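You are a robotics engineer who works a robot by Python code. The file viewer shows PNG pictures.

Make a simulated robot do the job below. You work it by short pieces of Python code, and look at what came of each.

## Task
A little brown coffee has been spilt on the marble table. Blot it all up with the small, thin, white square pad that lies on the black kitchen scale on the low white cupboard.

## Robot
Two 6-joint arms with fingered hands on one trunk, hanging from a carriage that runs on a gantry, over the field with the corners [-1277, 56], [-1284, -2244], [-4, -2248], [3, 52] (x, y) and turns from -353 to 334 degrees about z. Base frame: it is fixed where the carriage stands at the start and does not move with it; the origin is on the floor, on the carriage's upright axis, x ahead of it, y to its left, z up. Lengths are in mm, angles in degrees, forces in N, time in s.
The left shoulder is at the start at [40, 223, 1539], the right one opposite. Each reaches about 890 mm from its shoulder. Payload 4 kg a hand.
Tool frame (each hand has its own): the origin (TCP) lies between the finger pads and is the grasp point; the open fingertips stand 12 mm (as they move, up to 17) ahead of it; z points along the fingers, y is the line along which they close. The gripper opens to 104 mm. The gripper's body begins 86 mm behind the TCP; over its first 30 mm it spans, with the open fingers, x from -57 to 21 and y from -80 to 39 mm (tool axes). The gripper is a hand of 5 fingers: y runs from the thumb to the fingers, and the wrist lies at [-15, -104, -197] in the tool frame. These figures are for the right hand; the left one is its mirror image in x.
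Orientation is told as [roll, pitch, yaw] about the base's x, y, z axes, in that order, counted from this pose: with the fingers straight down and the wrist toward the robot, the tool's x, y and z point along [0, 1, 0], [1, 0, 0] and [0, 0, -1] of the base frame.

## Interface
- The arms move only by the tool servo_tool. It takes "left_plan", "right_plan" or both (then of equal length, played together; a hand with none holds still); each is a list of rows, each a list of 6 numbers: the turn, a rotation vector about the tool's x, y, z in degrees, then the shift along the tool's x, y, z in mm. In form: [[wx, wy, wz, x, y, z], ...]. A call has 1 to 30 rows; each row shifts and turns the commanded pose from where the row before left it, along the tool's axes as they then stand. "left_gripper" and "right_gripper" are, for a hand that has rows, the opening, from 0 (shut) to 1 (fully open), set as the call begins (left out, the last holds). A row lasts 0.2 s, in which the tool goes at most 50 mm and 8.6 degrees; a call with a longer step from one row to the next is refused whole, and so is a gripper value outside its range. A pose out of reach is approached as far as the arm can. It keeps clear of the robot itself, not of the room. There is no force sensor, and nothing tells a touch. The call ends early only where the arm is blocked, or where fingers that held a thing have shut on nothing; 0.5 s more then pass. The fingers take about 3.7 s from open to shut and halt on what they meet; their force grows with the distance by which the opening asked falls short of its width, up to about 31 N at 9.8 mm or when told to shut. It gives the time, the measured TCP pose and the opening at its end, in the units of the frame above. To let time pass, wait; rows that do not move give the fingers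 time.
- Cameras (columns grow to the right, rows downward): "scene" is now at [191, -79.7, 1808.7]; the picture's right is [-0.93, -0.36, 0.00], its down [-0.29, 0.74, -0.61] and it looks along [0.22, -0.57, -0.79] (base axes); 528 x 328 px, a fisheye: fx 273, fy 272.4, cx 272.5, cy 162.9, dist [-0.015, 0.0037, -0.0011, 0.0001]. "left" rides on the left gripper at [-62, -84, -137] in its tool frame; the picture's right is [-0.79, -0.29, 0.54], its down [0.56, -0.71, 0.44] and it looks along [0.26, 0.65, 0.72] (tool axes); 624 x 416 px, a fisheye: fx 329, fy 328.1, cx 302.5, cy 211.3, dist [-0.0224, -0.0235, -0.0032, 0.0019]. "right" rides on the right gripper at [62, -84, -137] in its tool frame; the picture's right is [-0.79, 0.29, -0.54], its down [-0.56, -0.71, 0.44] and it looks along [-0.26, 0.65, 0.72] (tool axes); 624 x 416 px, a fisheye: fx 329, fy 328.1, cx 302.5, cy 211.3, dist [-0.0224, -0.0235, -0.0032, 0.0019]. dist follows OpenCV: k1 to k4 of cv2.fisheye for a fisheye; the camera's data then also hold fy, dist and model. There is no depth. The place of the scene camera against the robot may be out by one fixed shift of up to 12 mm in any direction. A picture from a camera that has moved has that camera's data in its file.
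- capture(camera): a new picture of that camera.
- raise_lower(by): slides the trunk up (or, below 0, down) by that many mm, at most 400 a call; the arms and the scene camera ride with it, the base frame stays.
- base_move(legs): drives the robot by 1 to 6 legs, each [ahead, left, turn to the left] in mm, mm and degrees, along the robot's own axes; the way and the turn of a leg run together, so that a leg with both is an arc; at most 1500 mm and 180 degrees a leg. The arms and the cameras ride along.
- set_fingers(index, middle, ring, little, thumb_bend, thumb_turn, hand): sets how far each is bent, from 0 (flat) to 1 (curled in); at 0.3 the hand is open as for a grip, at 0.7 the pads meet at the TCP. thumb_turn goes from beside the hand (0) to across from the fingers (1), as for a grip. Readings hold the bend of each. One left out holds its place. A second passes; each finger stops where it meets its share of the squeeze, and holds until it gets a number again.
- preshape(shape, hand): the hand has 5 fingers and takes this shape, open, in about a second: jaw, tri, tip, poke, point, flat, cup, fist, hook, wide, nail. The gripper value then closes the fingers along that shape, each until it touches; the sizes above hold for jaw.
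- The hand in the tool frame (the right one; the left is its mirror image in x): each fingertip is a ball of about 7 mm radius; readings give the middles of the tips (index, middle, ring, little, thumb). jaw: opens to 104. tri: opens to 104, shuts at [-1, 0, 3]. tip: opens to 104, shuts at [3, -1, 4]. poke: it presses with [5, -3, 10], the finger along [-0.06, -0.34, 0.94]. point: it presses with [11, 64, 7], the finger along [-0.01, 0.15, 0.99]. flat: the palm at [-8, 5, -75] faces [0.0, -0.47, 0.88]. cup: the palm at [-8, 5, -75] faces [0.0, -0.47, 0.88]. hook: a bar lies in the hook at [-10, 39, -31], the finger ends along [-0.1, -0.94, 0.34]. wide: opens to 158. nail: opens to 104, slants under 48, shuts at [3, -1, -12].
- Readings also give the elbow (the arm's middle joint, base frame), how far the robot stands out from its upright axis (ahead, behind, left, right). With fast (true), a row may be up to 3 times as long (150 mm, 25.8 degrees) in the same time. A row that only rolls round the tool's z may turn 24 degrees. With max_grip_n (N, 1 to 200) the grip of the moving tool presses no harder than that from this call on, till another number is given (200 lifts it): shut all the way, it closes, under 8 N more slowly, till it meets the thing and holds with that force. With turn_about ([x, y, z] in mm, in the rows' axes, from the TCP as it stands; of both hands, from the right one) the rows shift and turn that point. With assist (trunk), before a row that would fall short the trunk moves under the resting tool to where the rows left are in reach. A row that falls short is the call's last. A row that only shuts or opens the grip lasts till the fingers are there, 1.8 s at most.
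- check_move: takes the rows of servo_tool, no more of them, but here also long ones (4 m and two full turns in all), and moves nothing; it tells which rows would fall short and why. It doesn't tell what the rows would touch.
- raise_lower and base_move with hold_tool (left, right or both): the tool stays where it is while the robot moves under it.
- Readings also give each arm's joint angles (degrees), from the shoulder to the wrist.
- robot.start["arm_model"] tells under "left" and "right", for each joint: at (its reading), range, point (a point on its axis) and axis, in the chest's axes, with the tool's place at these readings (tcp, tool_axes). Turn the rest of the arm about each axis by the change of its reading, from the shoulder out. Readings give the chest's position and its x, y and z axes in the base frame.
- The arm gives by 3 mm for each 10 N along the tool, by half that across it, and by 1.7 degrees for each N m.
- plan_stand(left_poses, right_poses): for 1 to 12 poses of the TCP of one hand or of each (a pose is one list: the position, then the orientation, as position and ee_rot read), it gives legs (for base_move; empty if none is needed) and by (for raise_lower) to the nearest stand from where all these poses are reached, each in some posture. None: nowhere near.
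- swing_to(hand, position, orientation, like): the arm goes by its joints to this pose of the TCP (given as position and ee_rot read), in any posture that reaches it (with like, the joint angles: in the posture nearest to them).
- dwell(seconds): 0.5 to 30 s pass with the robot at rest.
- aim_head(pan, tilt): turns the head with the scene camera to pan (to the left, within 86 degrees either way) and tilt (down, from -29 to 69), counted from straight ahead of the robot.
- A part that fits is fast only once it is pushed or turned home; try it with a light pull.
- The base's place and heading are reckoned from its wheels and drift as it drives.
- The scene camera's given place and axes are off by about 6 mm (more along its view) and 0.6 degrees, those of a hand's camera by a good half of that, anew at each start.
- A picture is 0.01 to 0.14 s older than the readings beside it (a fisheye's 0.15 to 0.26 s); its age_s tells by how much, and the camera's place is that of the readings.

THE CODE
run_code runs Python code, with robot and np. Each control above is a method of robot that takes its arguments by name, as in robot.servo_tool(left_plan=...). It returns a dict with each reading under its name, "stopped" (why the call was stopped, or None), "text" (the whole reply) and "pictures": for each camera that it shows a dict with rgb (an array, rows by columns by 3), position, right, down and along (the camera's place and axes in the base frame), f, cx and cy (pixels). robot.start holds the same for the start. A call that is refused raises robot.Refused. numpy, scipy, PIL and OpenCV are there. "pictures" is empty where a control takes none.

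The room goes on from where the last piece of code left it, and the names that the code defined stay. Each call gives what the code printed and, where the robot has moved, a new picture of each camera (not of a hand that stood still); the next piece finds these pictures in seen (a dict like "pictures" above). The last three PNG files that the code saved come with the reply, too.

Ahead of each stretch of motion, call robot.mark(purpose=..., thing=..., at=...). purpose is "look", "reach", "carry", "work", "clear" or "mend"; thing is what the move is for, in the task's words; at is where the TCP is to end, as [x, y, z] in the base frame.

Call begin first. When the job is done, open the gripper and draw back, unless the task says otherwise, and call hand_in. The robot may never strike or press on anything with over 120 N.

Request:
begin()

```text
The code runs in /workdir/runs/start0.
time_s: 0.0
left_position: [622.8, -8.7, 981.0]
left_ee_rot: [0.0, 0.0, -0.1]
left_grip_width: 103.7
left_shape: jaw
left_bend: [0.3, 0.3, 0.3, 0.3, 0.3, 0.98]
left_fingertips: [[-11.6, 58.3, 2.6], [10.1, 58.6, 4.7], [31.2, 58.5, 0.6], [54.8, 54.6, -18.6], [0.0, -59.3, 2.6]]
left_joint angles: [31.7, -15.7, 0.0, 46.6, 157.0, 43.5, -164.4]
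left_elbow: [238.3, 133.0, 1273.9]
right_position: [290.2, -343.8, 1030.7]
right_ee_rot: [0.0, 0.0, 0.0]
right_grip_width: 104.0
right_shape: jaw
right_bend: [0.3, 0.3, 0.3, 0.3, 0.3, 0.98]
right_fingertips: [[11.4, 58.5, 2.8], [-10.9, 59.2, 3.8], [-30.8, 59.5, 0.3], [-55.2, 55.2, -19.2], [-0.4, -59.1, 1.9]]
right_joint angles: [-37.4, 23.0, 0.0, 124.7, 7.9, -49.3, 17.1]
right_elbow: [-127.4, -356.1, 1271.1]
trunk travel left (down, up): [-712.0, 88.0]
robot x, y, heading: [-2.9, 1.8, 0.1]
stands out: [699.0, 199.0, 291.0, 426.0]
chest position: [0.4, -0.0, 1538.7]
chest axes: [[1.0, 0.0, 0.0], [0.0, 1.0, 0.0], [0.0, 0.0, 1.0]]
head pan, tilt: [-68.8, 52.5]
at 0 s; pictures: scene, right, left
```

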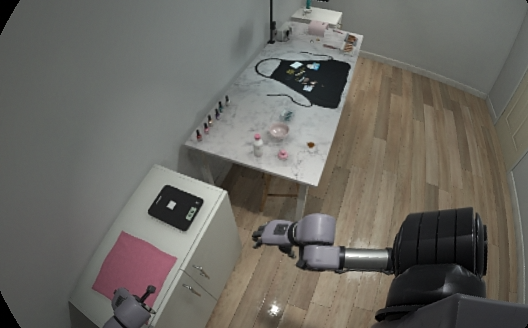

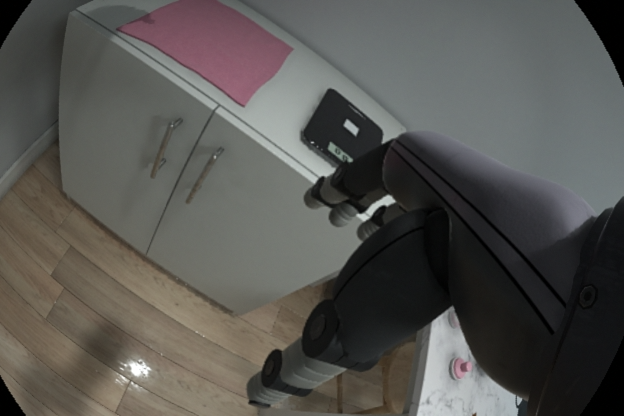

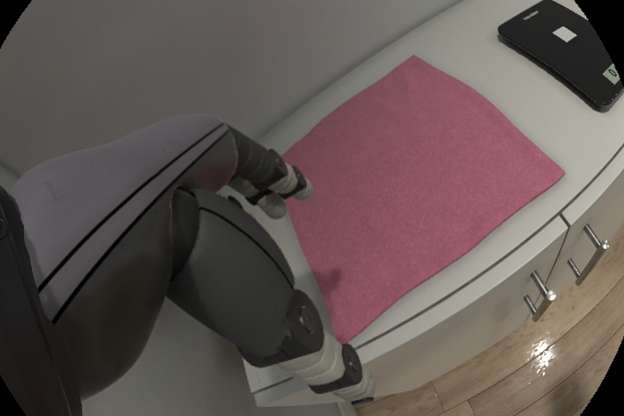

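```python
import cv2, json
from PIL import Image
S=robot.start
print(S.keys())
for k,p in S['pictures'].items():
    print(k,{a:(b if a!='rgb' else b.shape) for a,b in p.items()})
print(S['arm_model'])
def save(p,name,box=None,z=3):
    im=Image.fromarray(np.asarray(p['rgb']).astype(np.uint8))
    if box: im=im.crop(box)
    im=im.resize((im.width*z,im.height*z),Image.BICUBIC); im.save(name)
P0=S['pictures']
save(P0['scene'],'a.png',None,3)
save(P0['right'],'b.png',(290,80,410,180),8)
save(P0['left'],'c.png',(490,0,624,120),8)
```

```text
dict_keys(['stopped', 'text', 'time_s', 'left_position', 'left_ee_rot', 'left_grip_width', 'left_shape', 'left_bend', 'left_fingertips', 'left_joint angles', 'left_elbow', 'right_position', 'right_ee_rot', 'right_grip_width', 'right_shape', 'right_bend', 'right_fingertips', 'right_joint angles', 'right_elbow', 'trunk travel left (down, up)', 'robot x, y, heading', 'stands out', 'chest position', 'chest axes', 'head pan, tilt', 'pictures', 'arm_model'])
scene {'position': array([ 191. ,  -79.7, 1808.7]), 'right': array([-0.9323, -0.3618,  0.    ]), 'down': array([-0.2871,  0.7397, -0.6087]), 'along': array([ 0.2202, -0.5675, -0.7934]), 'f': 273.0, 'cx': 272.5, 'cy': 162.9, 'fy': 272.4, 'dist': array([-0.015 ,  0.0037, -0.0011,  0.0001]), 'model': 'fisheye', 'age_s': 0.178, 'rgb': (328, 528, 3)}
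right {'position': array([ 206.3, -282. , 1164.4]), 'right': array([ 0.288 , -0.7884,  0.5434]), 'down': array([-0.7051, -0.5586, -0.4366]), 'along': array([ 0.6479, -0.2575, -0.7169]), 'f': 329.0, 'cx': 302.5, 'cy': 211.3, 'fy': 328.1, 'dist': array([-0.0224, -0.0235, -0.0032,  0.0019]), 'model': 'fisheye', 'age_s': 0.175, 'rgb': (416, 624, 3)}
left {'position': array([ 538.6,  -70.3, 1118.7]), 'right': array([-0.2885, -0.7882, -0.5437]), 'down': array([-0.7065,  0.5585, -0.4348]), 'along': array([ 0.6463,  0.2587, -0.7179]), 'f': 329.0, 'cx': 302.5, 'cy': 211.3, 'fy': 328.1, 'dist': array([-0.0224, -0.0235, -0.0032,  0.0019]), 'model': 'fisheye', 'age_s': 0.183, 'rgb': (416, 624, 3)}
{'left': {'at': [31.71, -15.67, 0.0, 46.63, 156.99, 43.5, -164.36], 'range': [[-66.0, 170.0], [-23.0, 147.0], [0.0, 0.0], [2.0, 144.0], [-164.0, 164.0], [-115.0, 115.0], [-172.0, 172.0]], 'point': [[40.0, 152.4, 0.0], [40.0, 223.0, 0.0], [92.2, 195.1, -84.5], [239.9, 130.0, -266.0], [328.8, 105.8, -312.7], [518.2, 6.6, -360.8], [551.3, 6.6, -404.7]], 'axis': [[0.0, -1.0, 0.0], [0.8507, 0.0, 0.5256], [0.0, 0.0, 0.0], [-0.142, -0.9628, 0.2298], [-0.966, 0.1855, 0.1804], [0.2152, 0.963, 0.1624], [-0.6018, -0.0001, 0.7986]], 'slides': [False, False, False, False, False, False, False], 'tcp': [622.7, -8.4, -558.0], 'tool_axes': [[-0.0001, 1.0, 0.0001], [1.0, 0.0001, 0.0], [0.0, 0.0001, -1.0]]}, 'right': {'at': [-37.42, 22.99, 0.0, 124.71, 7.88, -49.31, 17.1], 'range': [[-66.0, 170.0], [-23.0, 147.0], [0.0, 0.0], [2.0, 144.0], [-164.0, 164.0], [-115.0, 115.0], [-172.0, 172.0]], 'point': [[40.0, -152.3, 0.0], [40.0, -223.0, 0.0], [-17.7, -263.3, -75.5], [-128.4, -357.4, -270.0], [-32.7, -345.1, -306.9], [186.0, -358.2, -313.2], [219.2, -358.3, -357.1]], 'axis': [[0.0, -1.0, 0.0], [-0.7943, 0.0, 0.6076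], [0.0, 0.0, 0.0], [0.2373, -0.9206, 0.3102], [0.9714, 0.2224, -0.0831], [0.234, -0.9559, 0.1775], [0.603, -0.0005, -0.7978]], 'slides': [False, False, False, False, False, False, False], 'tcp': [290.8, -343.3, -510.3], 'tool_axes': [[0.0006, 1.0, -0.0002], [1.0, -0.0006, 0.0015], [0.0015, -0.0002, -1.0]]}}
at 0 s; pictures: a.png, b.png, c.png
```

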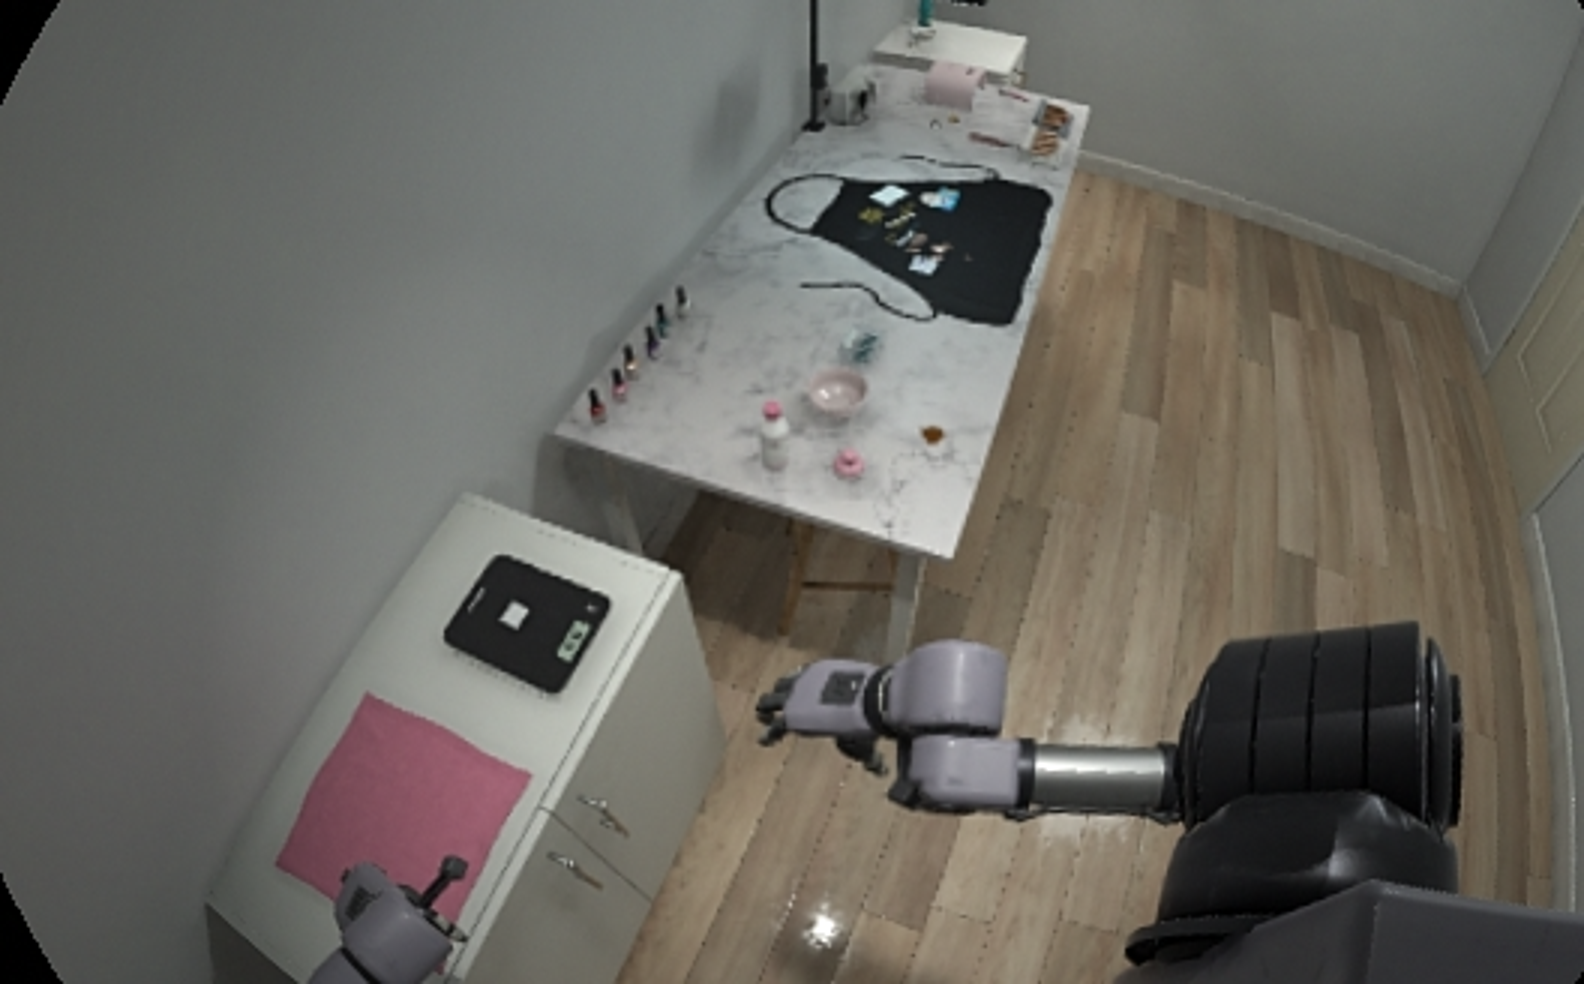

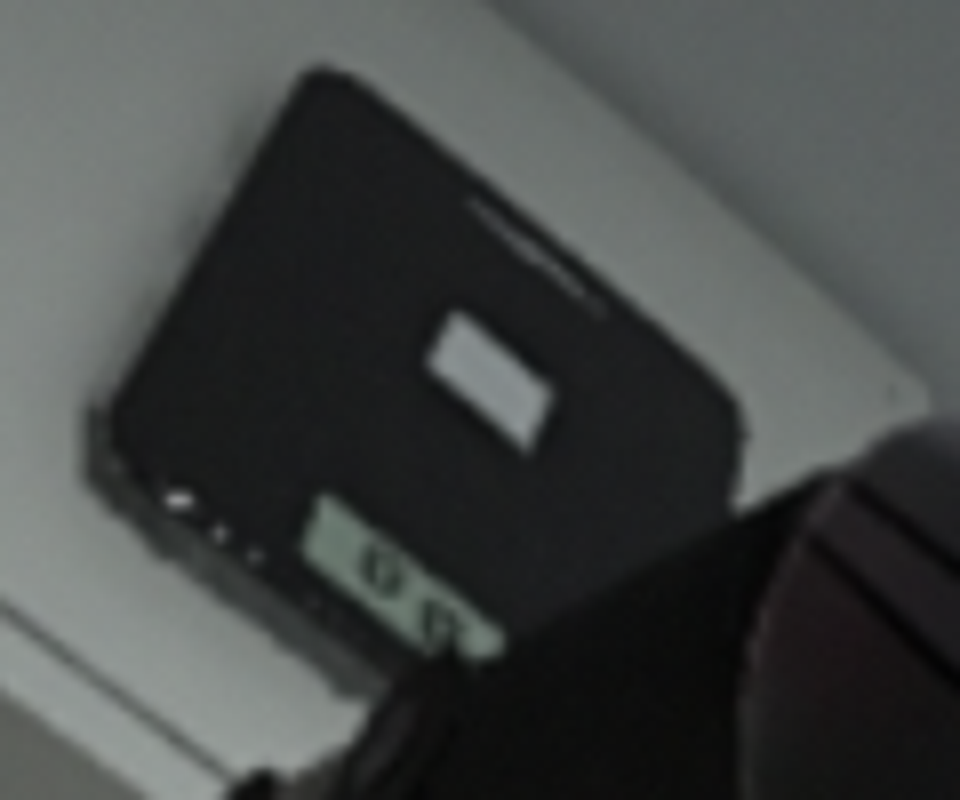

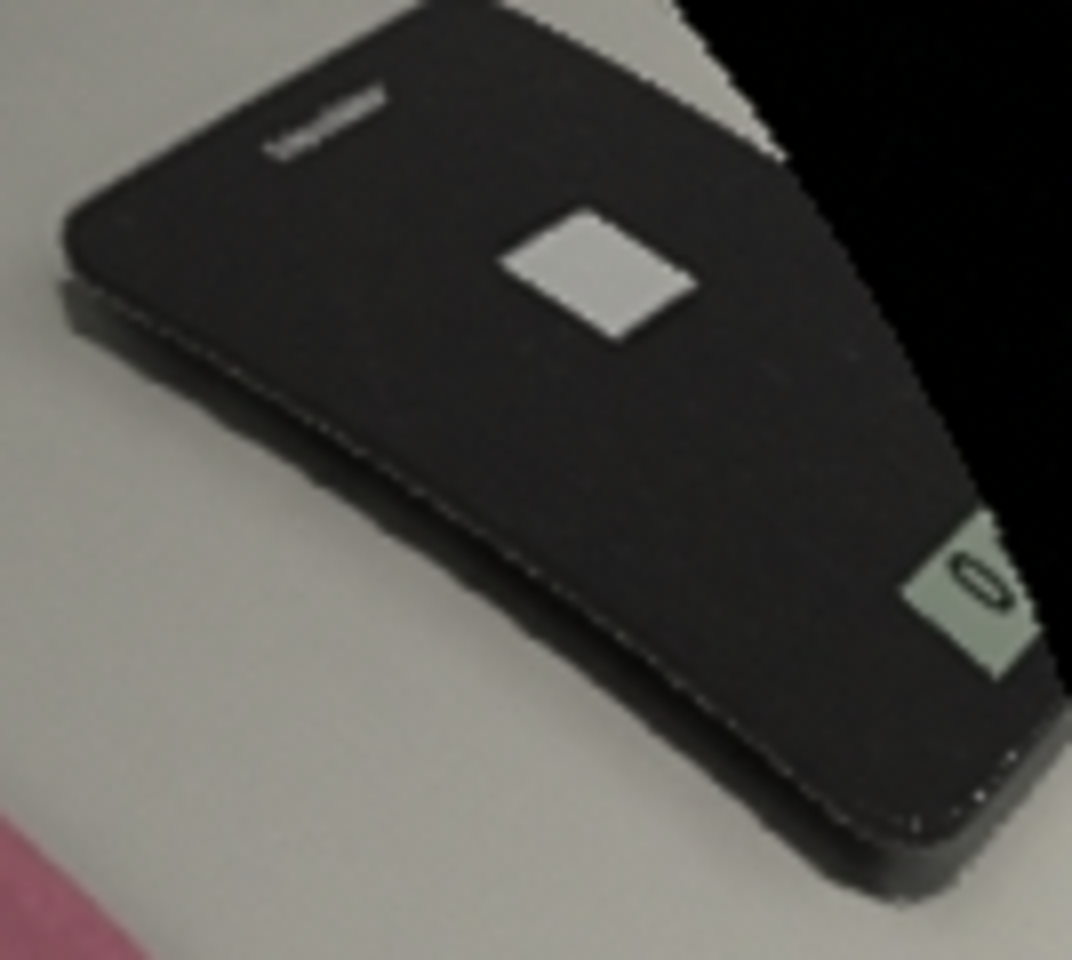

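```python
from scipy.spatial.transform import Rotation as Rot
from scipy.optimize import least_squares
np.set_printoptions(precision=2,suppress=True,linewidth=160)
def Kof(p): return np.array([[p['f'],0,p['cx']],[0,p['fy'],p['cy']],[0,0,1.]])
def Rof(p): return np.stack([p['right'],p['down'],p['along']],1)
def ray(p,uv):
    x=(uv[0]-p['cx'])/p['f']; y=(uv[1]-p['cy'])/p['fy']; td=np.hypot(x,y); k=p['dist']; t=td
    for _ in range(20):
        t=td/(1+k[0]*t**2+k[1]*t**4+k[2]*t**6+k[3]*t**8)
    d=np.array([np.sin(t)*x/max(td,1e-9),np.sin(t)*y/max(td,1e-9),np.cos(t)])
    d=Rof(p)@d
    return np.array(p['position'],float),d/np.linalg.norm(d)
def proj(p,X):
    X=np.asarray(X,float)
    c=(X-p['position'])@Rof(p)
    r=np.hypot(c[...,0],c[...,1]); t=np.arctan2(r,c[...,2]); k=p['dist']
    td=t*(1+k[0]*t**2+k[1]*t**4+k[2]*t**6+k[3]*t**8)
    r=np.maximum(r,1e-9)
    return np.stack([p['cx']+p['f']*td*c[...,0]/r,p['cy']+p['fy']*td*c[...,1]/r],-1)
def tri(obs):
    A=np.zeros((3,3));b=np.zeros(3);rs=[]
    for p,uv in obs:
        o,d=ray(p,uv);M=np.eye(3)-np.outer(d,d);A+=M;b+=M@o;rs.append((o,M))
    X=np.linalg.solve(A,b)
    return X,[round(float(np.linalg.norm(M@(X-o))),1) for o,M in rs]
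def onz(p,uv,z):
    o,d=ray(p,uv); return o+d*(z-o[2])/d[2]
def unz(xy,box,z): return (box[0]+(xy[0]+.5)/z-.5, box[1]+(xy[1]+.5)/z-.5)
def avg(cam,n=6):
    ps=[robot.capture(camera=cam)['pictures'][cam] for _ in range(n)]
    p=dict(ps[-1]); p['rgb']=np.mean([q['rgb'].astype(float) for q in ps],0)
    return p
A0={c:avg(c,6) for c in ['scene','left','right']}
for c in A0: print(c,A0[c]['position'],A0[c]['along'])
bR=(290,80);bL=(490,0)
cr=[(457,308),(556,392),(531,455),(424,365)]
cl=[(497,261),(586,205),(699,284),(617,343)]
for a,b in zip(cr,cl):
    print(tri([(P0['right'],unz(a,bR,8)),(P0['left'],unz(b,bL,8))]))
save(A0['scene'],'a.png',(140,175,215,240),12)
save(A0['scene'],'b.png',(240,95,350,195),10)
save(A0['right'],'c.png',(400,290,540,416),7)
```

```text
scene [ 191.   -79.7 1808.7] [ 0.22 -0.57 -0.79]
left [ 538.6  -70.3 1118.7] [ 0.65  0.26 -0.72]
right [ 206.3 -282.  1164.4] [ 0.65 -0.26 -0.72]
(array([ 809.96, -419.09,  820.64]), [1.6, 1.6])
(array([ 808.39, -454.26,  820.92]), [1.6, 1.6])
(array([ 778.51, -453.96,  818.67]), [1.9, 1.9])
(array([ 777.79, -416.83,  820.12]), [2.1, 2.1])
at 0 s; pictures: a.png, b.png, c.png
```

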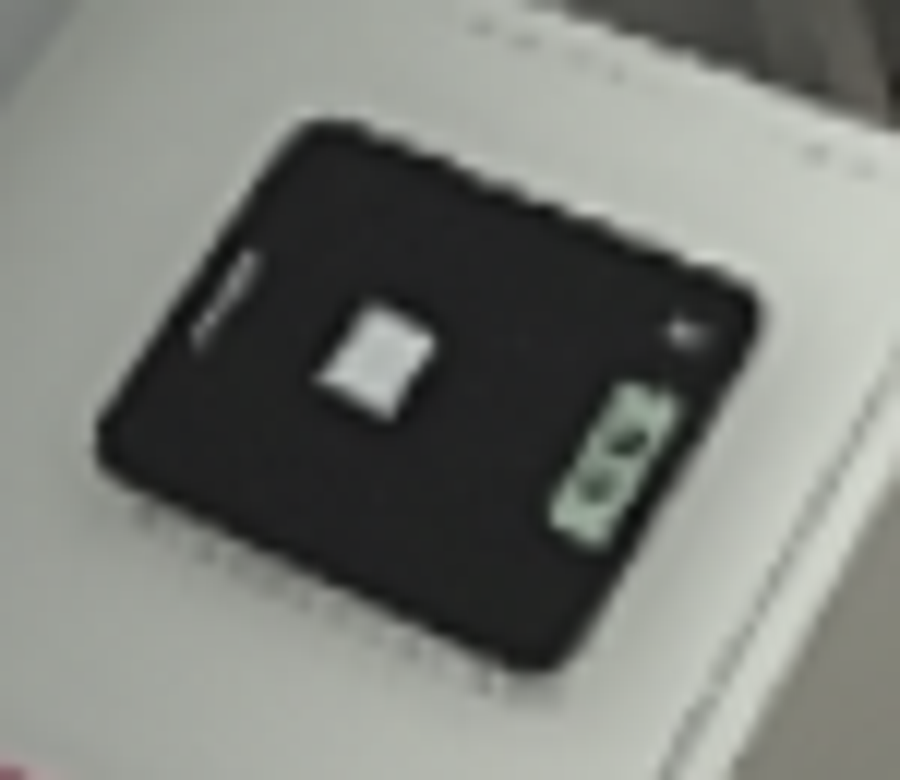

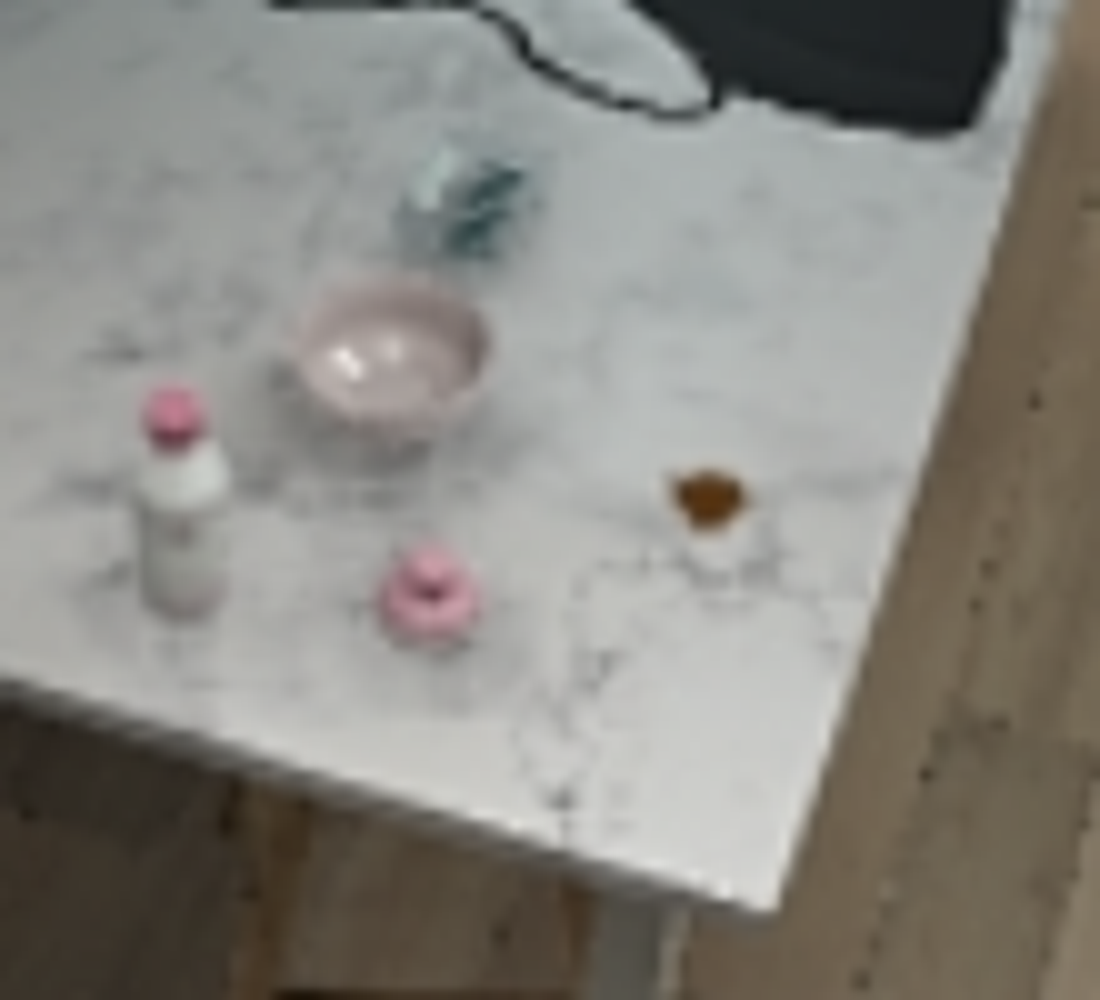

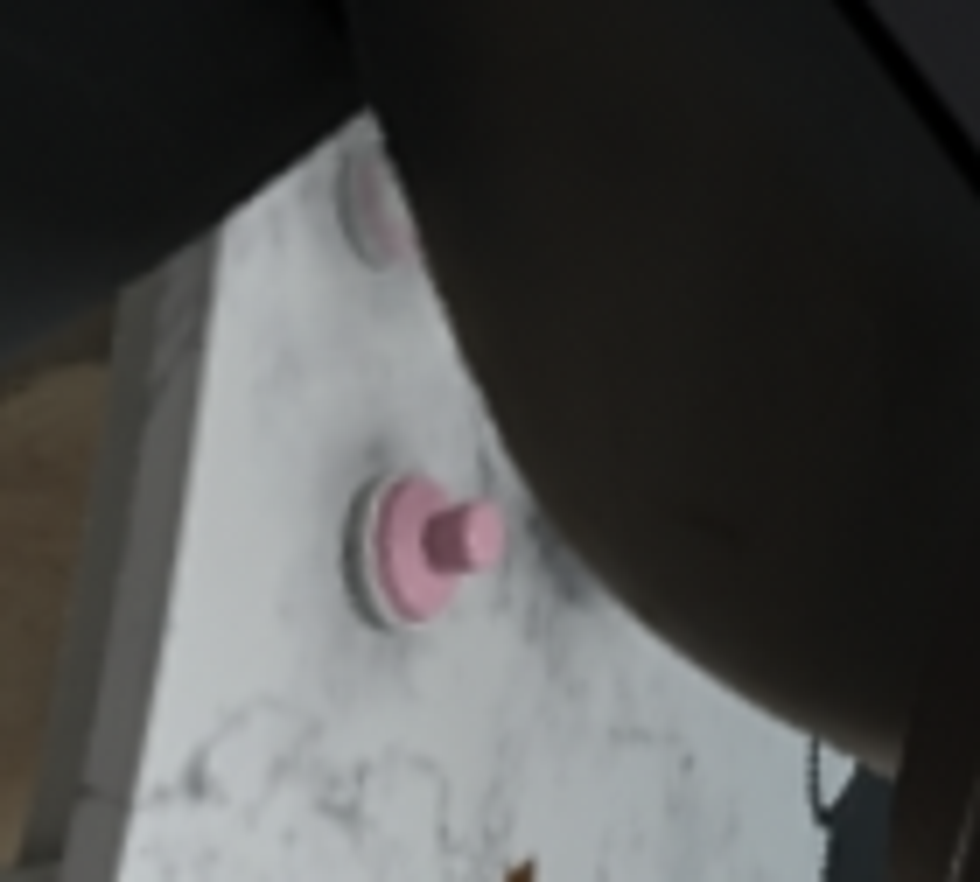

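```python
sc=A0['scene'];rc=A0['right'];lc=A0['left']
bS=(240,95);bR2=(400,290)
print('knob top',tri([(sc,unz((432,563),bS,10)),(rc,unz((483,535),bR2,7))]))
print('vein',tri([(sc,unz((560,797),bS,10)),(rc,unz((197,778),bR2,7))]))
print('vein2',tri([(sc,unz((600,665),bS,10)),(rc,unz((340,800),bR2,7))]))
print('spill tip',tri([(sc,unz((670,478),bS,10)),(rc,unz((530,860),bR2,7))]))
print('strap',tri([(sc,unz((712,105),bS,10)),(rc,unz((822,822),bR2,7))]))
cs=[(313,378),(374,298),(441,340),(390,424)]
for a,b,c in zip(cr,cl,cs):
    print(tri([(P0['right'],unz(a,bR,8)),(P0['left'],unz(b,bL,8)),(sc,unz(c,(140,175),12))]), onz(sc,unz(c,(140,175),12),820))
for z in (740,760,780):
    print(z,'spill',onz(sc,unz((708,498),bS,10),z),'corner',onz(sc,unz((775,910),bS,10),z),'edge',onz(sc,unz((1060,20),bS,10),z),'edge2',onz(sc,unz((0,675),bS,10),z))
def ortho(p,c,z,half=60,res=0.15,name=None,grid=10):
    n=int(2*half/res)
    g=(np.arange(n)+.5)*res-half
    # picture up = +x, picture left = +y
    Y,X=np.meshgrid(c[1]-g,c[0]-g)
    uv=proj(p,np.stack([X,Y,np.full_like(X,z)],-1)).astype(np.float32)
    im=cv2.remap(np.asarray(p['rgb']).astype(np.float32),uv[...,0],uv[...,1],cv2.INTER_CUBIC)
    im=np.clip(im,0,255).astype(np.uint8)
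    out=im.copy()
    if grid:
        for v in np.arange(np.ceil((c[0]-half)/grid)*grid,c[0]+half,grid):
            r=int((c[0]+half-v)/res); cv2.line(out,(0,r),(12,r),(255,255,0),1); cv2.putText(out,str(int(v)),(14,r+4),0,0.4,(255,255,0),1)
            for w in np.arange(np.ceil((c[1]-half)/grid)*grid,c[1]+half,grid):
                q=int((c[1]+half-w)/res); cv2.circle(out,(q,r),1,(0,255,255),-1)
        for w in np.arange(np.ceil((c[1]-half)/grid)*grid,c[1]+half,grid):
            q=int((c[1]+half-w)/res); cv2.line(out,(q,0),(q,12),(255,255,0),1); cv2.putText(out,str(int(w)),(q-18,24),0,0.4,(255,255,0),1)
    if name: Image.fromarray(out).save(name)
    return im,X,Y
_=ortho(sc,(500,-800),760,half=550,res=1.1,name='a.png',grid=100)
_=ortho(lc,(794,-436),820,half=130,res=0.3,name='b.png',grid=20)
_=ortho(rc,(794,-436),820,half=130,res=0.3,name='c.png',grid=20)
```

```text
knob top (array([ 446.45, -884.6 ,  806.09]), [3.8, 3.8])
vein (array([ 351.92, -797.72,  773.54]), [2.6, 2.6])
vein2 (array([ 360.75, -882.9 ,  767.42]), [1.1, 1.1])
spill tip (array([  361.6 , -1010.96,   769.85]), [3.1, 3.1])
strap (array([  418.57, -1304.41,   771.96]), [6.1, 6.1])
(array([ 805.28, -409.9 ,  824.76]), [7.7, 4.2, 10.3]) [ 810.02 -401.08  820.  ]
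(array([ 802.87, -445.68,  824.98]), [6.5, 3.6, 8.0]) [ 806.32 -439.21  820.  ]
(array([ 771.01, -443.13,  824.06]), [7.8, 4.7, 9.3]) [ 772.6 -434.7  820. ]
(array([ 769.99, -406.13,  825.65]), [8.1, 5.3, 10.1]) [ 772.18 -397.33  820.  ]
740 spill [  346.8  -1030.78   740.  ] corner [ 244.27 -794.61  740.  ] edge [  244.61 -1516.7    740.  ] edge2 [ 642.25 -789.83  740.  ]
760 spill [  343.88 -1012.98   760.  ] corner [ 243.28 -781.23  760.  ] edge [  243.6  -1489.81   760.  ] edge2 [ 633.8  -776.54  760.  ]
780 spill [ 340.97 -995.18  780.  ] corner [ 242.28 -767.85  780.  ] edge [  242.6  -1462.92   780.  ] edge2 [ 625.36 -763.25  780.  ]
at 0 s; pictures: a.png, b.png, c.png
```

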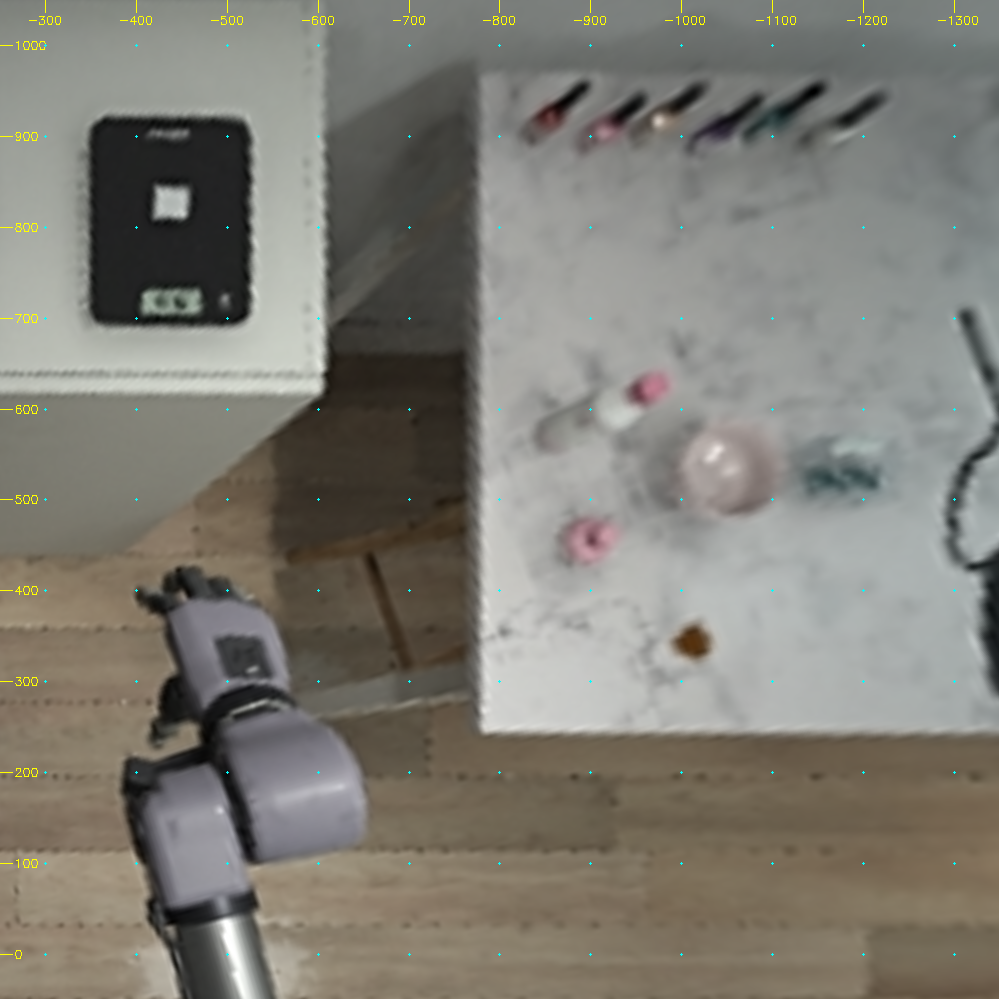

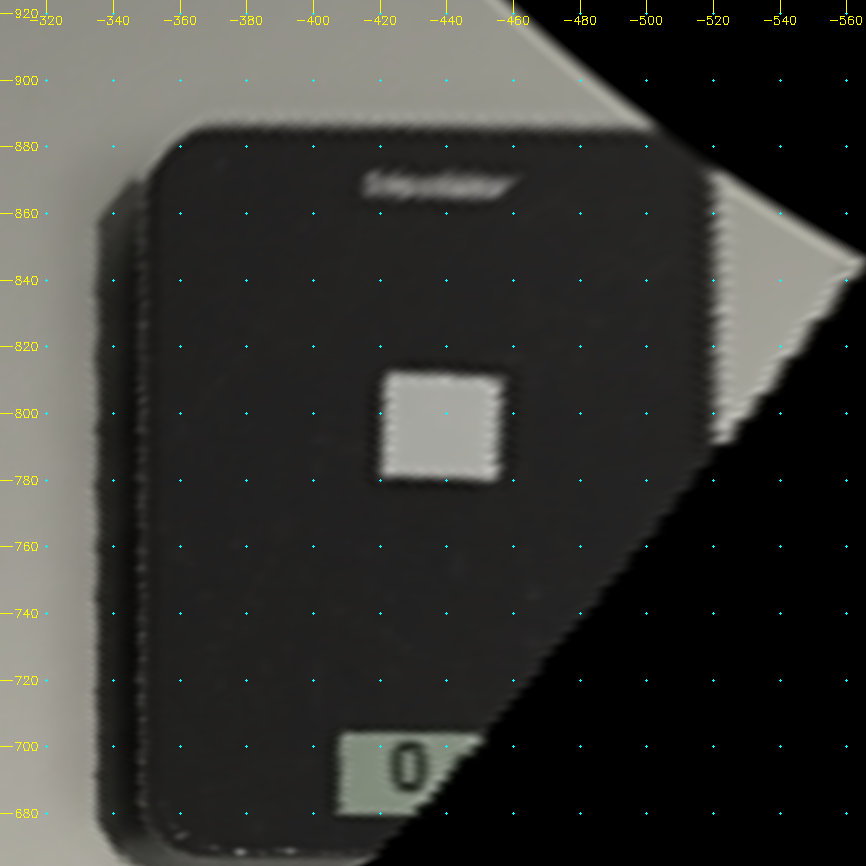

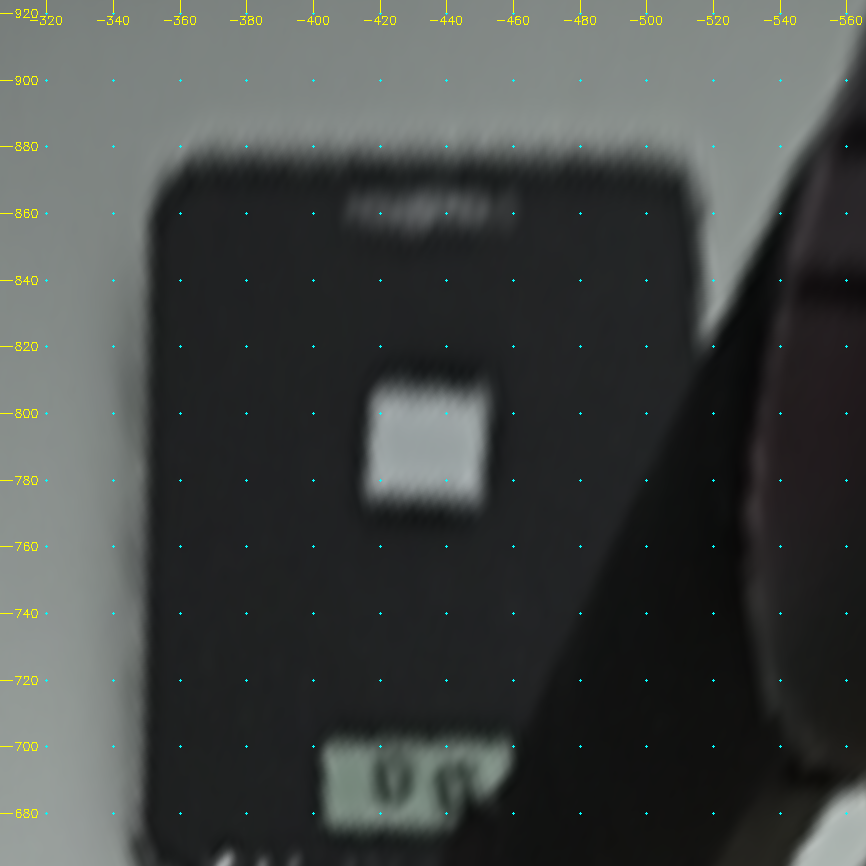

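```python
R0=np.array([[0,1,0],[1,0,0],[0,0,-1.]]).T
def Rt(e): return Rot.from_euler('xyz',e,degrees=True).as_matrix()@R0
def eul(R): return Rot.from_matrix(R@R0.T).as_euler('xyz',degrees=True)
AM=S['arm_model']
def fk(h,q):
    m=AM[h]; R=np.eye(3); t=np.zeros(3); pts=[]
    for i in range(7):
        a=np.array(m['axis'][i]); p=np.array(m['point'][i]); pts.append(R@p+t)
        if np.linalg.norm(a)<.5: continue
        Ri=Rot.from_rotvec(a/np.linalg.norm(a)*np.radians(q[i]-m['at'][i])).as_matrix()
        t=R@(p-Ri@p)+t; R=R@Ri
    return R@np.array(m['tcp'])+t, R@np.array(m['tool_axes']).T, np.array(pts)
def Rz(a): return Rot.from_euler('z',a,degrees=True).as_matrix()
def ik(h,pos,R,chest,head,q0):
    m=AM[h]; idx=[0,1,3,4,5,6]; Rc=Rz(head)
    pc=Rc.T@(np.array(pos)-chest); Rr=Rc.T@R
    def f(x):
        q=np.zeros(7);q[idx]=x; p,Rq,_=fk(h,q)
        return np.r_[p-pc,300*Rot.from_matrix(Rq@Rr.T).as_rotvec()]
    rg=np.array(m['range'])[idx]
    r=least_squares(f,np.clip(np.array(q0)[idx],rg[:,0]+.1,rg[:,1]-.1),bounds=(rg[:,0],rg[:,1]))
    q=np.zeros(7);q[idx]=r.x
    return q,round(float(np.linalg.norm(r.fun)),1),(fk(h,q)[2]@Rc.T+chest)
qL=S['left_joint angles'];qR=S['right_joint angles']
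print(robot.plan_stand(left_poses=[[794,-436,820,0,0,0],[794,-436,920,0,0,0],[348,-1015,765,0,0,-60]]))
print(robot.plan_stand(right_poses=[[794,-436,820,0,0,0],[794,-436,920,0,0,0],[348,-1015,765,0,0,-60]]))
for by,hd,dz in [(-650,-45,-200),(-650,-55,-200),(-600,-55,-200),(-700,-45,-230),(-600,-40,-200)]:
    ch=np.array([-5,by,1538.7+dz]);print(by,hd,dz)
    q=qL
    for pos,e in [([794,-436,900],[0,0,-2]),([794,-436,820],[0,0,-2]),([480,-700,950],[0,0,-35]),([348,-1015,765],[0,0,-60]),([348,-1015,765],[0,0,-30])]:
        q,er,pts=ik('left',pos,Rt(e),ch,hd,q);print('  ',pos,q,er,pts[3])
```

```text
{'stopped': None, 'text': 'legs: [[-1.1, -375.0, 0.0], [0.0, 0.0, -60.0]]\nby: -500.0', 'legs': [[-1.1, -375.0, 0.0], [0.0, 0.0, -60.0]], 'by': -500.0, 'pictures': {}}
{'stopped': None, 'text': 'legs: [[-1.4, -450.0, 0.0], [0.0, 0.0, 60.0]]\nby: -700.0', 'legs': [[-1.4, -450.0, 0.0], [0.0, 0.0, 60.0]], 'by': -700.0, 'pictures': {}}
-650 -45 -200
   [794, -436, 900] [-66.   113.77   0.    74.5  164.     6.39 -13.49] 44.7 [ 501.99 -396.16 1367.48]
   [794, -436, 820] [-66.   109.93   0.    80.37 164.    13.19 -17.46] 92.3 [ 494.23 -376.27 1358.78]
   [480, -700, 950] [-66.   146.92   0.   133.98 164.    57.58 -15.07] 65.9 [ 508.8  -582.71 1428.35]
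   [348, -1015, 765] [-66.   147.     0.   127.15 124.37  43.15  -2.31] 351.3 [ 508.68 -583.17 1428.46]
   [348, -1015, 765] [-66.   147.     0.   129.17 141.79  45.64   8.43] 383.3 [ 508.68 -583.17 1428.46]
-650 -55 -200
   [794, -436, 900] [-66.   100.31   0.    67.34 164.     3.   -17.79] 38.3 [ 517.31 -416.78 1336.11]
   [794, -436, 820] [-66.    96.4    0.    74.38 164.    11.76 -21.71] 56.6 [ 507.91 -397.42 1326.65]
   [480, -700, 950] [-66.   120.92   0.   139.55 164.    67.01 -34.22] 66.3 [ 542.19 -527.86 1382.98]
   [348, -1015, 765] [-66.   147.     0.   125.31 135.95  41.59  -2.41] 297.6 [ 512.48 -673.38 1428.46]
   [348, -1015, 765] [-66.   147.     0.   126.37 153.51  43.05   9.25] 330.5 [ 512.48 -673.38 1428.46]
-600 -55 -200
   [794, -436, 900] [-66.   103.92   0.    71.45 164.     6.17 -14.54] 50.0 [ 524.69 -385.26 1344.73]
   [794, -436, 820] [-66.    99.93   0.    77.9  164.    14.08 -18.65] 70.6 [ 516.44 -364.84 1335.18]
   [480, -700, 950] [-66.   132.95   0.   135.74 164.    62.08 -21.39] 80.3 [ 536.91 -545.9  1406.44]
   [348, -1015, 765] [-66.   147.     0.   122.52 129.91  40.66   3.53] 329.9 [ 512.48 -623.38 1428.46]
   [348, -1015, 765] [-66.   147.     0.   124.   147.8   41.76  14.27] 363.3 [ 512.48 -623.38 1428.46]
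-700 -45 -230
   [794, -436, 900] [-66.   111.48   0.    67.59 164.    -0.32 -15.52] 28.4 [ 497.53 -434.23 1332.32]
   [794, -436, 820] [-66.   107.53   0.    75.16 164.     9.   -19.46] 59.8 [ 488.68 -414.18 1323.22]
   [480, -700, 950] [-64.35 133.51   0.   140.7  164.    65.36 -30.03] 67.6 [ 517.77 -554.35 1383.97]
   [348, -1015, 765] [-66.   147.     0.   129.81 129.34  44.78  -7.41] 300.6 [ 508.68 -633.17 1398.46]
   [348, -1015, 765] [-66.   147.     0.   131.81 146.56  48.12   3.93] 334.3 [ 508.68 -633.17 1398.46]
-600 -40 -200
   [794, -436, 900] [  23.67   34.17    0.     60.83  164.     56.29 -136.26] 151.5 [ 401.99 -398.14 1090.  ]
   [794, -436, 820] [  50.27   33.49    0.      2.    164.     21.02 -144.74] 101.5 [ 474.96 -463.76 1178.5 ]
   [480, -700, 950] [  67.44    1.03    0.      2.    164.     61.84 -168.1 ] 276.2 [ 425.26 -661.89 1234.6 ]
   [348, -1015, 765] [  49.73  -21.11    0.      2.    151.96   21.02 -164.46] 43.0 [ 291.9  -719.89 1154.23]
   [348, -1015, 765] [  51.57  -23.      0.      2.    130.2    33.25 -118.88] 49.3 [ 287.03 -729.53 1165.5 ]
at 0 s; pictures: scene
```

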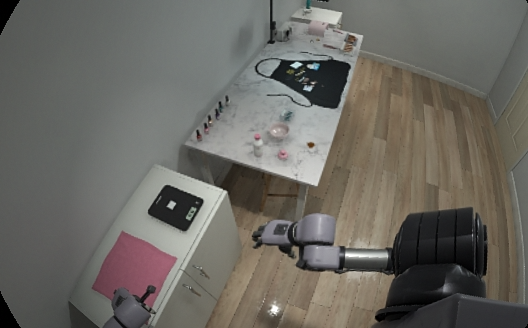

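```python
import time
def fkJ(h,q):
    m=AM[h]; R=np.eye(3); t=np.zeros(3); pts=[];ax=[]
    for i in range(7):
        a=np.array(m['axis'][i]); p=np.array(m['point'][i]); pts.append(R@p+t)
        if i==2: ax.append(a); continue
        a=a/np.linalg.norm(a); ax.append(R@a)
        Ri=cv2.Rodrigues(a*np.radians(q[i]-m['at'][i]))[0]
        t=R@(p-Ri@p)+t; R=R@Ri
    T=R@np.array(m['tcp'])+t; pts=np.array(pts);ax=np.array(ax)
    J=np.vstack([np.cross(ax,T-pts).T,300*ax.T])
    return T,R@np.array(m['tool_axes']).T,pts,J
def ik2(h,pos,R,chest,head,q0,n=40):
    Rc=Rz(head); pc=Rc.T@(np.array(pos)-chest); Rr=Rc.T@R; q=np.array(q0,float); rg=np.array(AM[h]['range'])
    for _ in range(n):
        T,Rq,pts,J=fkJ(h,q)
        e=np.r_[pc-T,300*cv2.Rodrigues(Rr@Rq.T)[0].ravel()]
        if np.linalg.norm(e)<.3:break
        dq=np.degrees(J.T@np.linalg.solve(J@J.T+100*np.eye(6),e))
        dq*=min(1,15/np.abs(dq).max()); q=np.clip(q+dq,rg[:,0],rg[:,1])
    mg=np.minimum(q-rg[:,0],rg[:,1]-q)[[0,1,3,4,5,6]].min()
    return q,round(float(np.linalg.norm(e)),1),round(float(mg),1),pts@Rc.T+chest
t0=time.time()
for h,q0,hds,yaws in [('left',qL,[-60,-40,-20,0],[-2,-92]),('left',[30,10,0,60,0,-40,0],[-60,-40,-20,0],[-2]),('right',[30,10,0,60,0,-40,0],[0,20,40,60],[-2])]:
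  print(h,q0)
  for yaw in yaws:
   for dz in (-130,-200,-300):
    for hd in hds:
        best=None
        for by in range(-900,0,100):
            q,er,mg,pts=ik2(h,[794,-436,815],Rt([0,0,yaw]),np.array([-3,by,1538.7+dz]),hd,q0,25)
            if er<1 and (best is None or mg>best[0]): best=(mg,by,q)
        if best: print('  yaw',yaw,'dz',dz,'hd',hd,best)
print(time.time()-t0)
```

```text
left [31.7, -15.7, 0.0, 46.6, 157.0, 43.5, -164.4]
  yaw -2 dz -200 hd -60 (30.6, -800, array([-35.36,  66.28,   0.  ,  41.16, 116.86, -14.41, -13.59]))
left [30, 10, 0, 60, 0, -40, 0]
  yaw -2 dz -130 hd -60 (50.6, -500, array([ -1.89,  41.03,   0.  ,  52.57,  14.05, -32.98,  55.52]))
  yaw -2 dz -130 hd -40 (27.9, -600, array([ 28.04,  29.17,   0.  ,  29.89,  15.76, -28.29,  19.32]))
  yaw -2 dz -200 hd -60 (62.6, -400, array([  4.  ,  39.64,   0.  ,  66.76,   9.49, -51.79,  57.39]))
  yaw -2 dz -200 hd -40 (55.4, -600, array([ 16.63,  34.6 ,   0.  ,  57.43,  16.91, -45.33,  28.01]))
  yaw -2 dz -300 hd -60 (50.5, -400, array([ -3.38,  52.66,   0.  ,  85.72,  20.05, -64.53,  63.86]))
  yaw -2 dz -300 hd -40 (65.6, -700, array([ -0.36,  57.19,   0.  ,  75.  ,  38.28, -49.07,  34.02]))
  yaw -2 dz -300 hd -20 (45.7, -700, array([ 41.33,  22.75,   0.  ,  49.85,  14.38, -56.42,   4.21]))
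right [30, 10, 0, 60, 0, -40, 0]
  yaw -2 dz -130 hd 40 (26.6, -300, array([ 29.7 ,  26.15,   0.  ,  28.61,   4.95, -29.11,  31.2 ]))
  yaw -2 dz -130 hd 60 (50.2, -300, array([ -9.88,  45.43,   0.  ,  52.21,  18.64, -28.63,  60.57]))
  yaw -2 dz -200 hd 40 (53.9, -300, array([ 19.28,  30.92,   0.  ,  56.43,   9.17, -47.62,  34.64]))
  yaw -2 dz -200 hd 60 (58.6, -500, array([  9.89,  35.58,   0.  ,  63.13,   3.77, -55.06,  59.76]))
  yaw -2 dz -300 hd 20 (42.2, -200, array([ 41.36,  19.22,   0.  ,  50.63,   7.25, -57.13,  11.8 ]))
  yaw -2 dz -300 hd 40 (60.3, -200, array([  3.69,  52.51,   0.  ,  76.36,  30.17, -54.71,  39.21]))
  yaw -2 dz -300 hd 60 (44.7, -500, array([  5.01,  45.71,   0.  ,  82.33,  13.28, -70.3 ,  62.35]))
2.756535530090332
at 0 s; pictures: none, as the robot has not moved
```

```python
_=ortho(lc,(600,200),0,half=800,res=2,name='a.png',grid=100)
_=ortho(sc,(600,-300),797,half=500,res=1.2,name='b.png',grid=100)
for hd,by,dz in [(48,-330,-150),(48,-330,-170),(45,-330,-170),(52,-350,-150)]:
    ch=np.array([-5,by,1538.7+dz]);print(hd,by,dz)
    print('  L tcp',Rz(hd)@np.array([623,-9,-558.])+ch,'L tips',Rz(hd)@np.array([699,-40,-570.])+ch,'R tcp',Rz(hd)@np.array([290,-344,-508.])+ch)
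    q=qR;p0=Rz(hd)@np.array([290,-344,-508.])+ch
    for s in (0,.25,.5,.75,1):
        q,er,mg,pts=ik2('right',p0*(1-s)+s*np.array([794,-439,880]),Rt([0,0,hd*(1-s)-2*s]),ch,hd,q);print('   ',q,er,mg,pts[3])
    q,er,mg,pts=ik2('right',[794,-439,812],Rt([0,0,-2]),ch,hd,q);print('   low',q,er,mg)
    for by2 in(-700,-800,-900):
      for yaw in (-2,-30):
        q2,er,mg,pts=ik2('right',[348,-1015,765],Rt([0,0,yaw]),np.array([-60,by2,1538.7+dz]),hd,qR);print('   spill',by2,yaw,q2,er,mg,pts[3])
```

```text
48 -330 -150
  L tcp [418.56 126.96 830.7 ] L tips [492.45 162.69 818.7 ] R tcp [ 444.69 -344.67  880.7 ]
    [-37.72  23.56   0.   125.15   7.98 -49.49  17.61] 0.0 18.8 [ 176.66 -667.1  1120.65]
    [-32.95  36.17   0.   116.03   7.95 -47.52  38.36] 0.0 28.0 [ 254.35 -678.74 1139.11]
    [-24.76  42.26   0.   104.68  11.29 -48.23  48.52] 0.0 39.3 [ 306.51 -663.12 1144.74]
    [-11.89  42.83   0.    89.55  14.73 -50.39  50.06] 0.0 54.1 [ 346.41 -622.62 1135.54]
    [  6.62  40.18   0.    66.98  14.13 -50.54  46.98] 0.0 63.2 [ 392.92 -553.13 1131.06]
   low [ 14.12  33.63   0.    47.84   9.16 -37.75  42.82] 0.0 45.8
   spill -700 -2 [-62.22  34.25   0.    84.99 -60.51 -24.72 138.83] 0.0 3.8 [  117.49 -1125.58  1229.3 ]
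   spill -700 -30 [-57.24  26.79   0.    93.79 -32.01 -45.5  125.19] 0.0 8.8 [   85.89 -1103.02  1196.97]
   spill -800 -2 [-52.77  21.41   0.    96.13 -40.85 -33.94 101.84] 0.1 13.2 [   67.42 -1179.47  1170.75]
   spill -800 -30 [-46.46  14.83   0.    99.32 -33.01 -55.94 108.74] 0.0 19.5 [   50.58 -1142.08  1137.57]
   spill -900 -2 [-41.33   7.62   0.    99.77 -37.53 -42.46  80.83] 0.0 24.7 [   30.91 -1200.48  1112.57]
   spill -900 -30 [-34.75   2.     0.    98.45 -39.84 -62.41  97.9 ] 0.0 25.0 [   26.92 -1154.68  1088.86]
48 -330 -170
  L tcp [418.56 126.96 810.7 ] L tips [492.45 162.69 798.7 ] R tcp [ 444.69 -344.67  860.7 ]
    [-37.72  23.56   0.   125.15   7.98 -49.49  17.61] 0.0 18.8 [ 176.66 -667.1  1100.65]
    [-33.4   37.13   0.   116.9    8.02 -47.92  39.34] 0.0 27.1 [ 257.73 -681.87 1122.96]
    [-25.77  44.23   0.   106.42  11.79 -48.97  50.35] 0.0 37.6 [ 312.4  -669.46 1133.48]
    [-13.17  45.18   0.    92.29  15.96 -51.9   51.83] 0.0 51.7 [ 351.65 -631.95 1125.64]
    [  5.13  42.34   0.    71.24  15.76 -53.53  48.19] 0.0 61.5 [ 395.15 -565.26 1118.1 ]
   low [ 11.36  35.44   0.    54.5   10.55 -42.07  44.11] 0.0 52.5
   spill -700 -2 [-66.    36.85   0.    89.85 -57.08 -27.43 138.02] 1.0 0.0 [  125.8  -1135.35  1229.01]
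   spill -700 -30 [-60.55  29.21   0.    98.59 -30.31 -48.03 125.99] 0.0 5.4 [   92.26 -1115.14  1194.65]
   spill -800 -2 [-55.48  23.16   0.   101.03 -38.51 -36.59 100.9 ] 0.0 10.5 [   70.13 -1190.98  1164.43]
   spill -800 -30 [-48.6   16.02   0.   104.16 -31.46 -58.74 107.78] 0.3 17.4 [   50.48 -1152.5   1127.24]
   spill -900 -2 [-43.01   8.01   0.   104.68 -35.49 -45.26  78.43] 0.2 23.0 [   27.42 -1207.83  1098.86]
   spill -900 -30 [-36.05   2.02   0.   103.14 -38.79 -65.06  95.55] 0.0 25.0 [   22.5  -1159.8   1072.83]
45 -330 -170
  L tcp [441.89 104.16 810.7 ] L tips [517.55 135.98 798.7 ] R tcp [ 443.31 -368.18  860.7 ]
    [-37.72  23.56   0.   125.15   7.98 -49.49  17.61] 0.0 18.8 [ 158.77 -676.14 1100.65]
    [-31.07  35.03   0.   116.7    8.9  -49.63  35.91] 0.0 27.3 [ 236.16 -683.53 1111.71]
    [-21.24  40.29   0.   105.74  12.43 -51.77  44.28] 0.0 38.3 [ 291.05 -663.99 1113.07]
    [ -7.33  40.4    0.    90.72  14.81 -54.6   45.34] 0.0 53.3 [ 336.3  -619.46 1104.93]
    [ 11.32  37.64   0.    68.4   12.68 -54.62  42.93] 0.0 60.4 [ 388.42 -549.15 1107.49]
   low [ 16.78  31.9    0.    51.11   7.99 -42.01  40.13] 0.0 49.1
   spill -700 -2 [-63.55  37.03   0.    91.06 -52.79 -26.74 130.37] 0.1 2.4 [  108.13 -1140.3   1219.21]
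   spill -700 -30 [-57.71  29.15   0.    99.21 -29.05 -48.54 120.81] 0.0 8.3 [   76.31 -1116.1   1182.53]
   spill -800 -2 [-52.61  22.22   0.   101.72 -35.56 -36.73  93.77] 0.2 13.4 [   52.05 -1187.37  1151.2 ]
   spill -800 -30 [-45.75  14.96   0.   103.96 -31.54 -58.62 103.13] 0.1 20.2 [   35.35 -1145.62  1115.01]
   spill -900 -2 [-40.4    6.42   0.   104.48 -34.31 -45.04  72.79] 0.1 25.6 [   12.81 -1197.    1088.65]
   spill -900 -30 [-33.7    0.39   0.   102.25 -39.91 -64.14  91.82] 0.0 23.4 [   10.46 -1148.21  1065.61]
52 -350 -150
  L tcp [385.65 135.39 830.7 ] L tips [456.87 176.19 818.7 ] R tcp [ 444.62 -333.26  880.7 ]
    [-37.72  23.56   0.   125.15   7.98 -49.49  17.61] 0.0 18.8 [ 199.73 -673.61 1120.65]
    [-34.95  37.6    0.   116.27   6.66 -46.33  41.67] 0.1 27.7 [ 279.98 -688.51 1147.88]
    [-28.72  45.11   0.   105.36   9.61 -46.41  54.8 ] 0.0 37.3 [ 331.99 -676.87 1161.18]
    [-17.18  46.41   0.    91.09  14.28 -48.75  57.38] 0.0 48.8 [ 366.46 -641.61 1153.09]
    [  0.77  43.76   0.    69.8   15.37 -50.32  53.85] 0.0 64.7 [ 403.6  -575.79 1140.6 ]
   low [  8.82  36.22   0.    51.43   9.74 -38.64  48.95] 0.0 49.4
   spill -700 -2 [-65.1   33.59   0.    83.36 -65.7  -25.82 148.14] 0.1 0.9 [  138.17 -1117.79  1240.5 ]
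   spill -700 -30 [-60.55  26.42   0.    92.76 -33.76 -44.82 131.72] 0.2 5.4 [  104.98 -1099.75  1210.79]
   spill -800 -2 [-56.2   22.13   0.    95.12 -44.72 -34.08 110.88] 0.0 9.8 [   89.81 -1181.02  1186.21]
   spill -800 -30 [-49.97  15.8    0.    99.34 -32.98 -55.94 114.63] 0.0 16.0 [   70.11 -1147.85  1152.51]
   spill -900 -2 [-44.63   9.32   0.    99.85 -39.08 -42.83  88.08] 0.1 21.4 [   50.69 -1211.06  1125.76]
   spill -900 -30 [-37.84   3.83   0.    99.45 -38.43 -63.44 102.73] 0.1 26.8 [   43.53 -1167.    1098.95]
at 0 s; pictures: a.png, b.png
```

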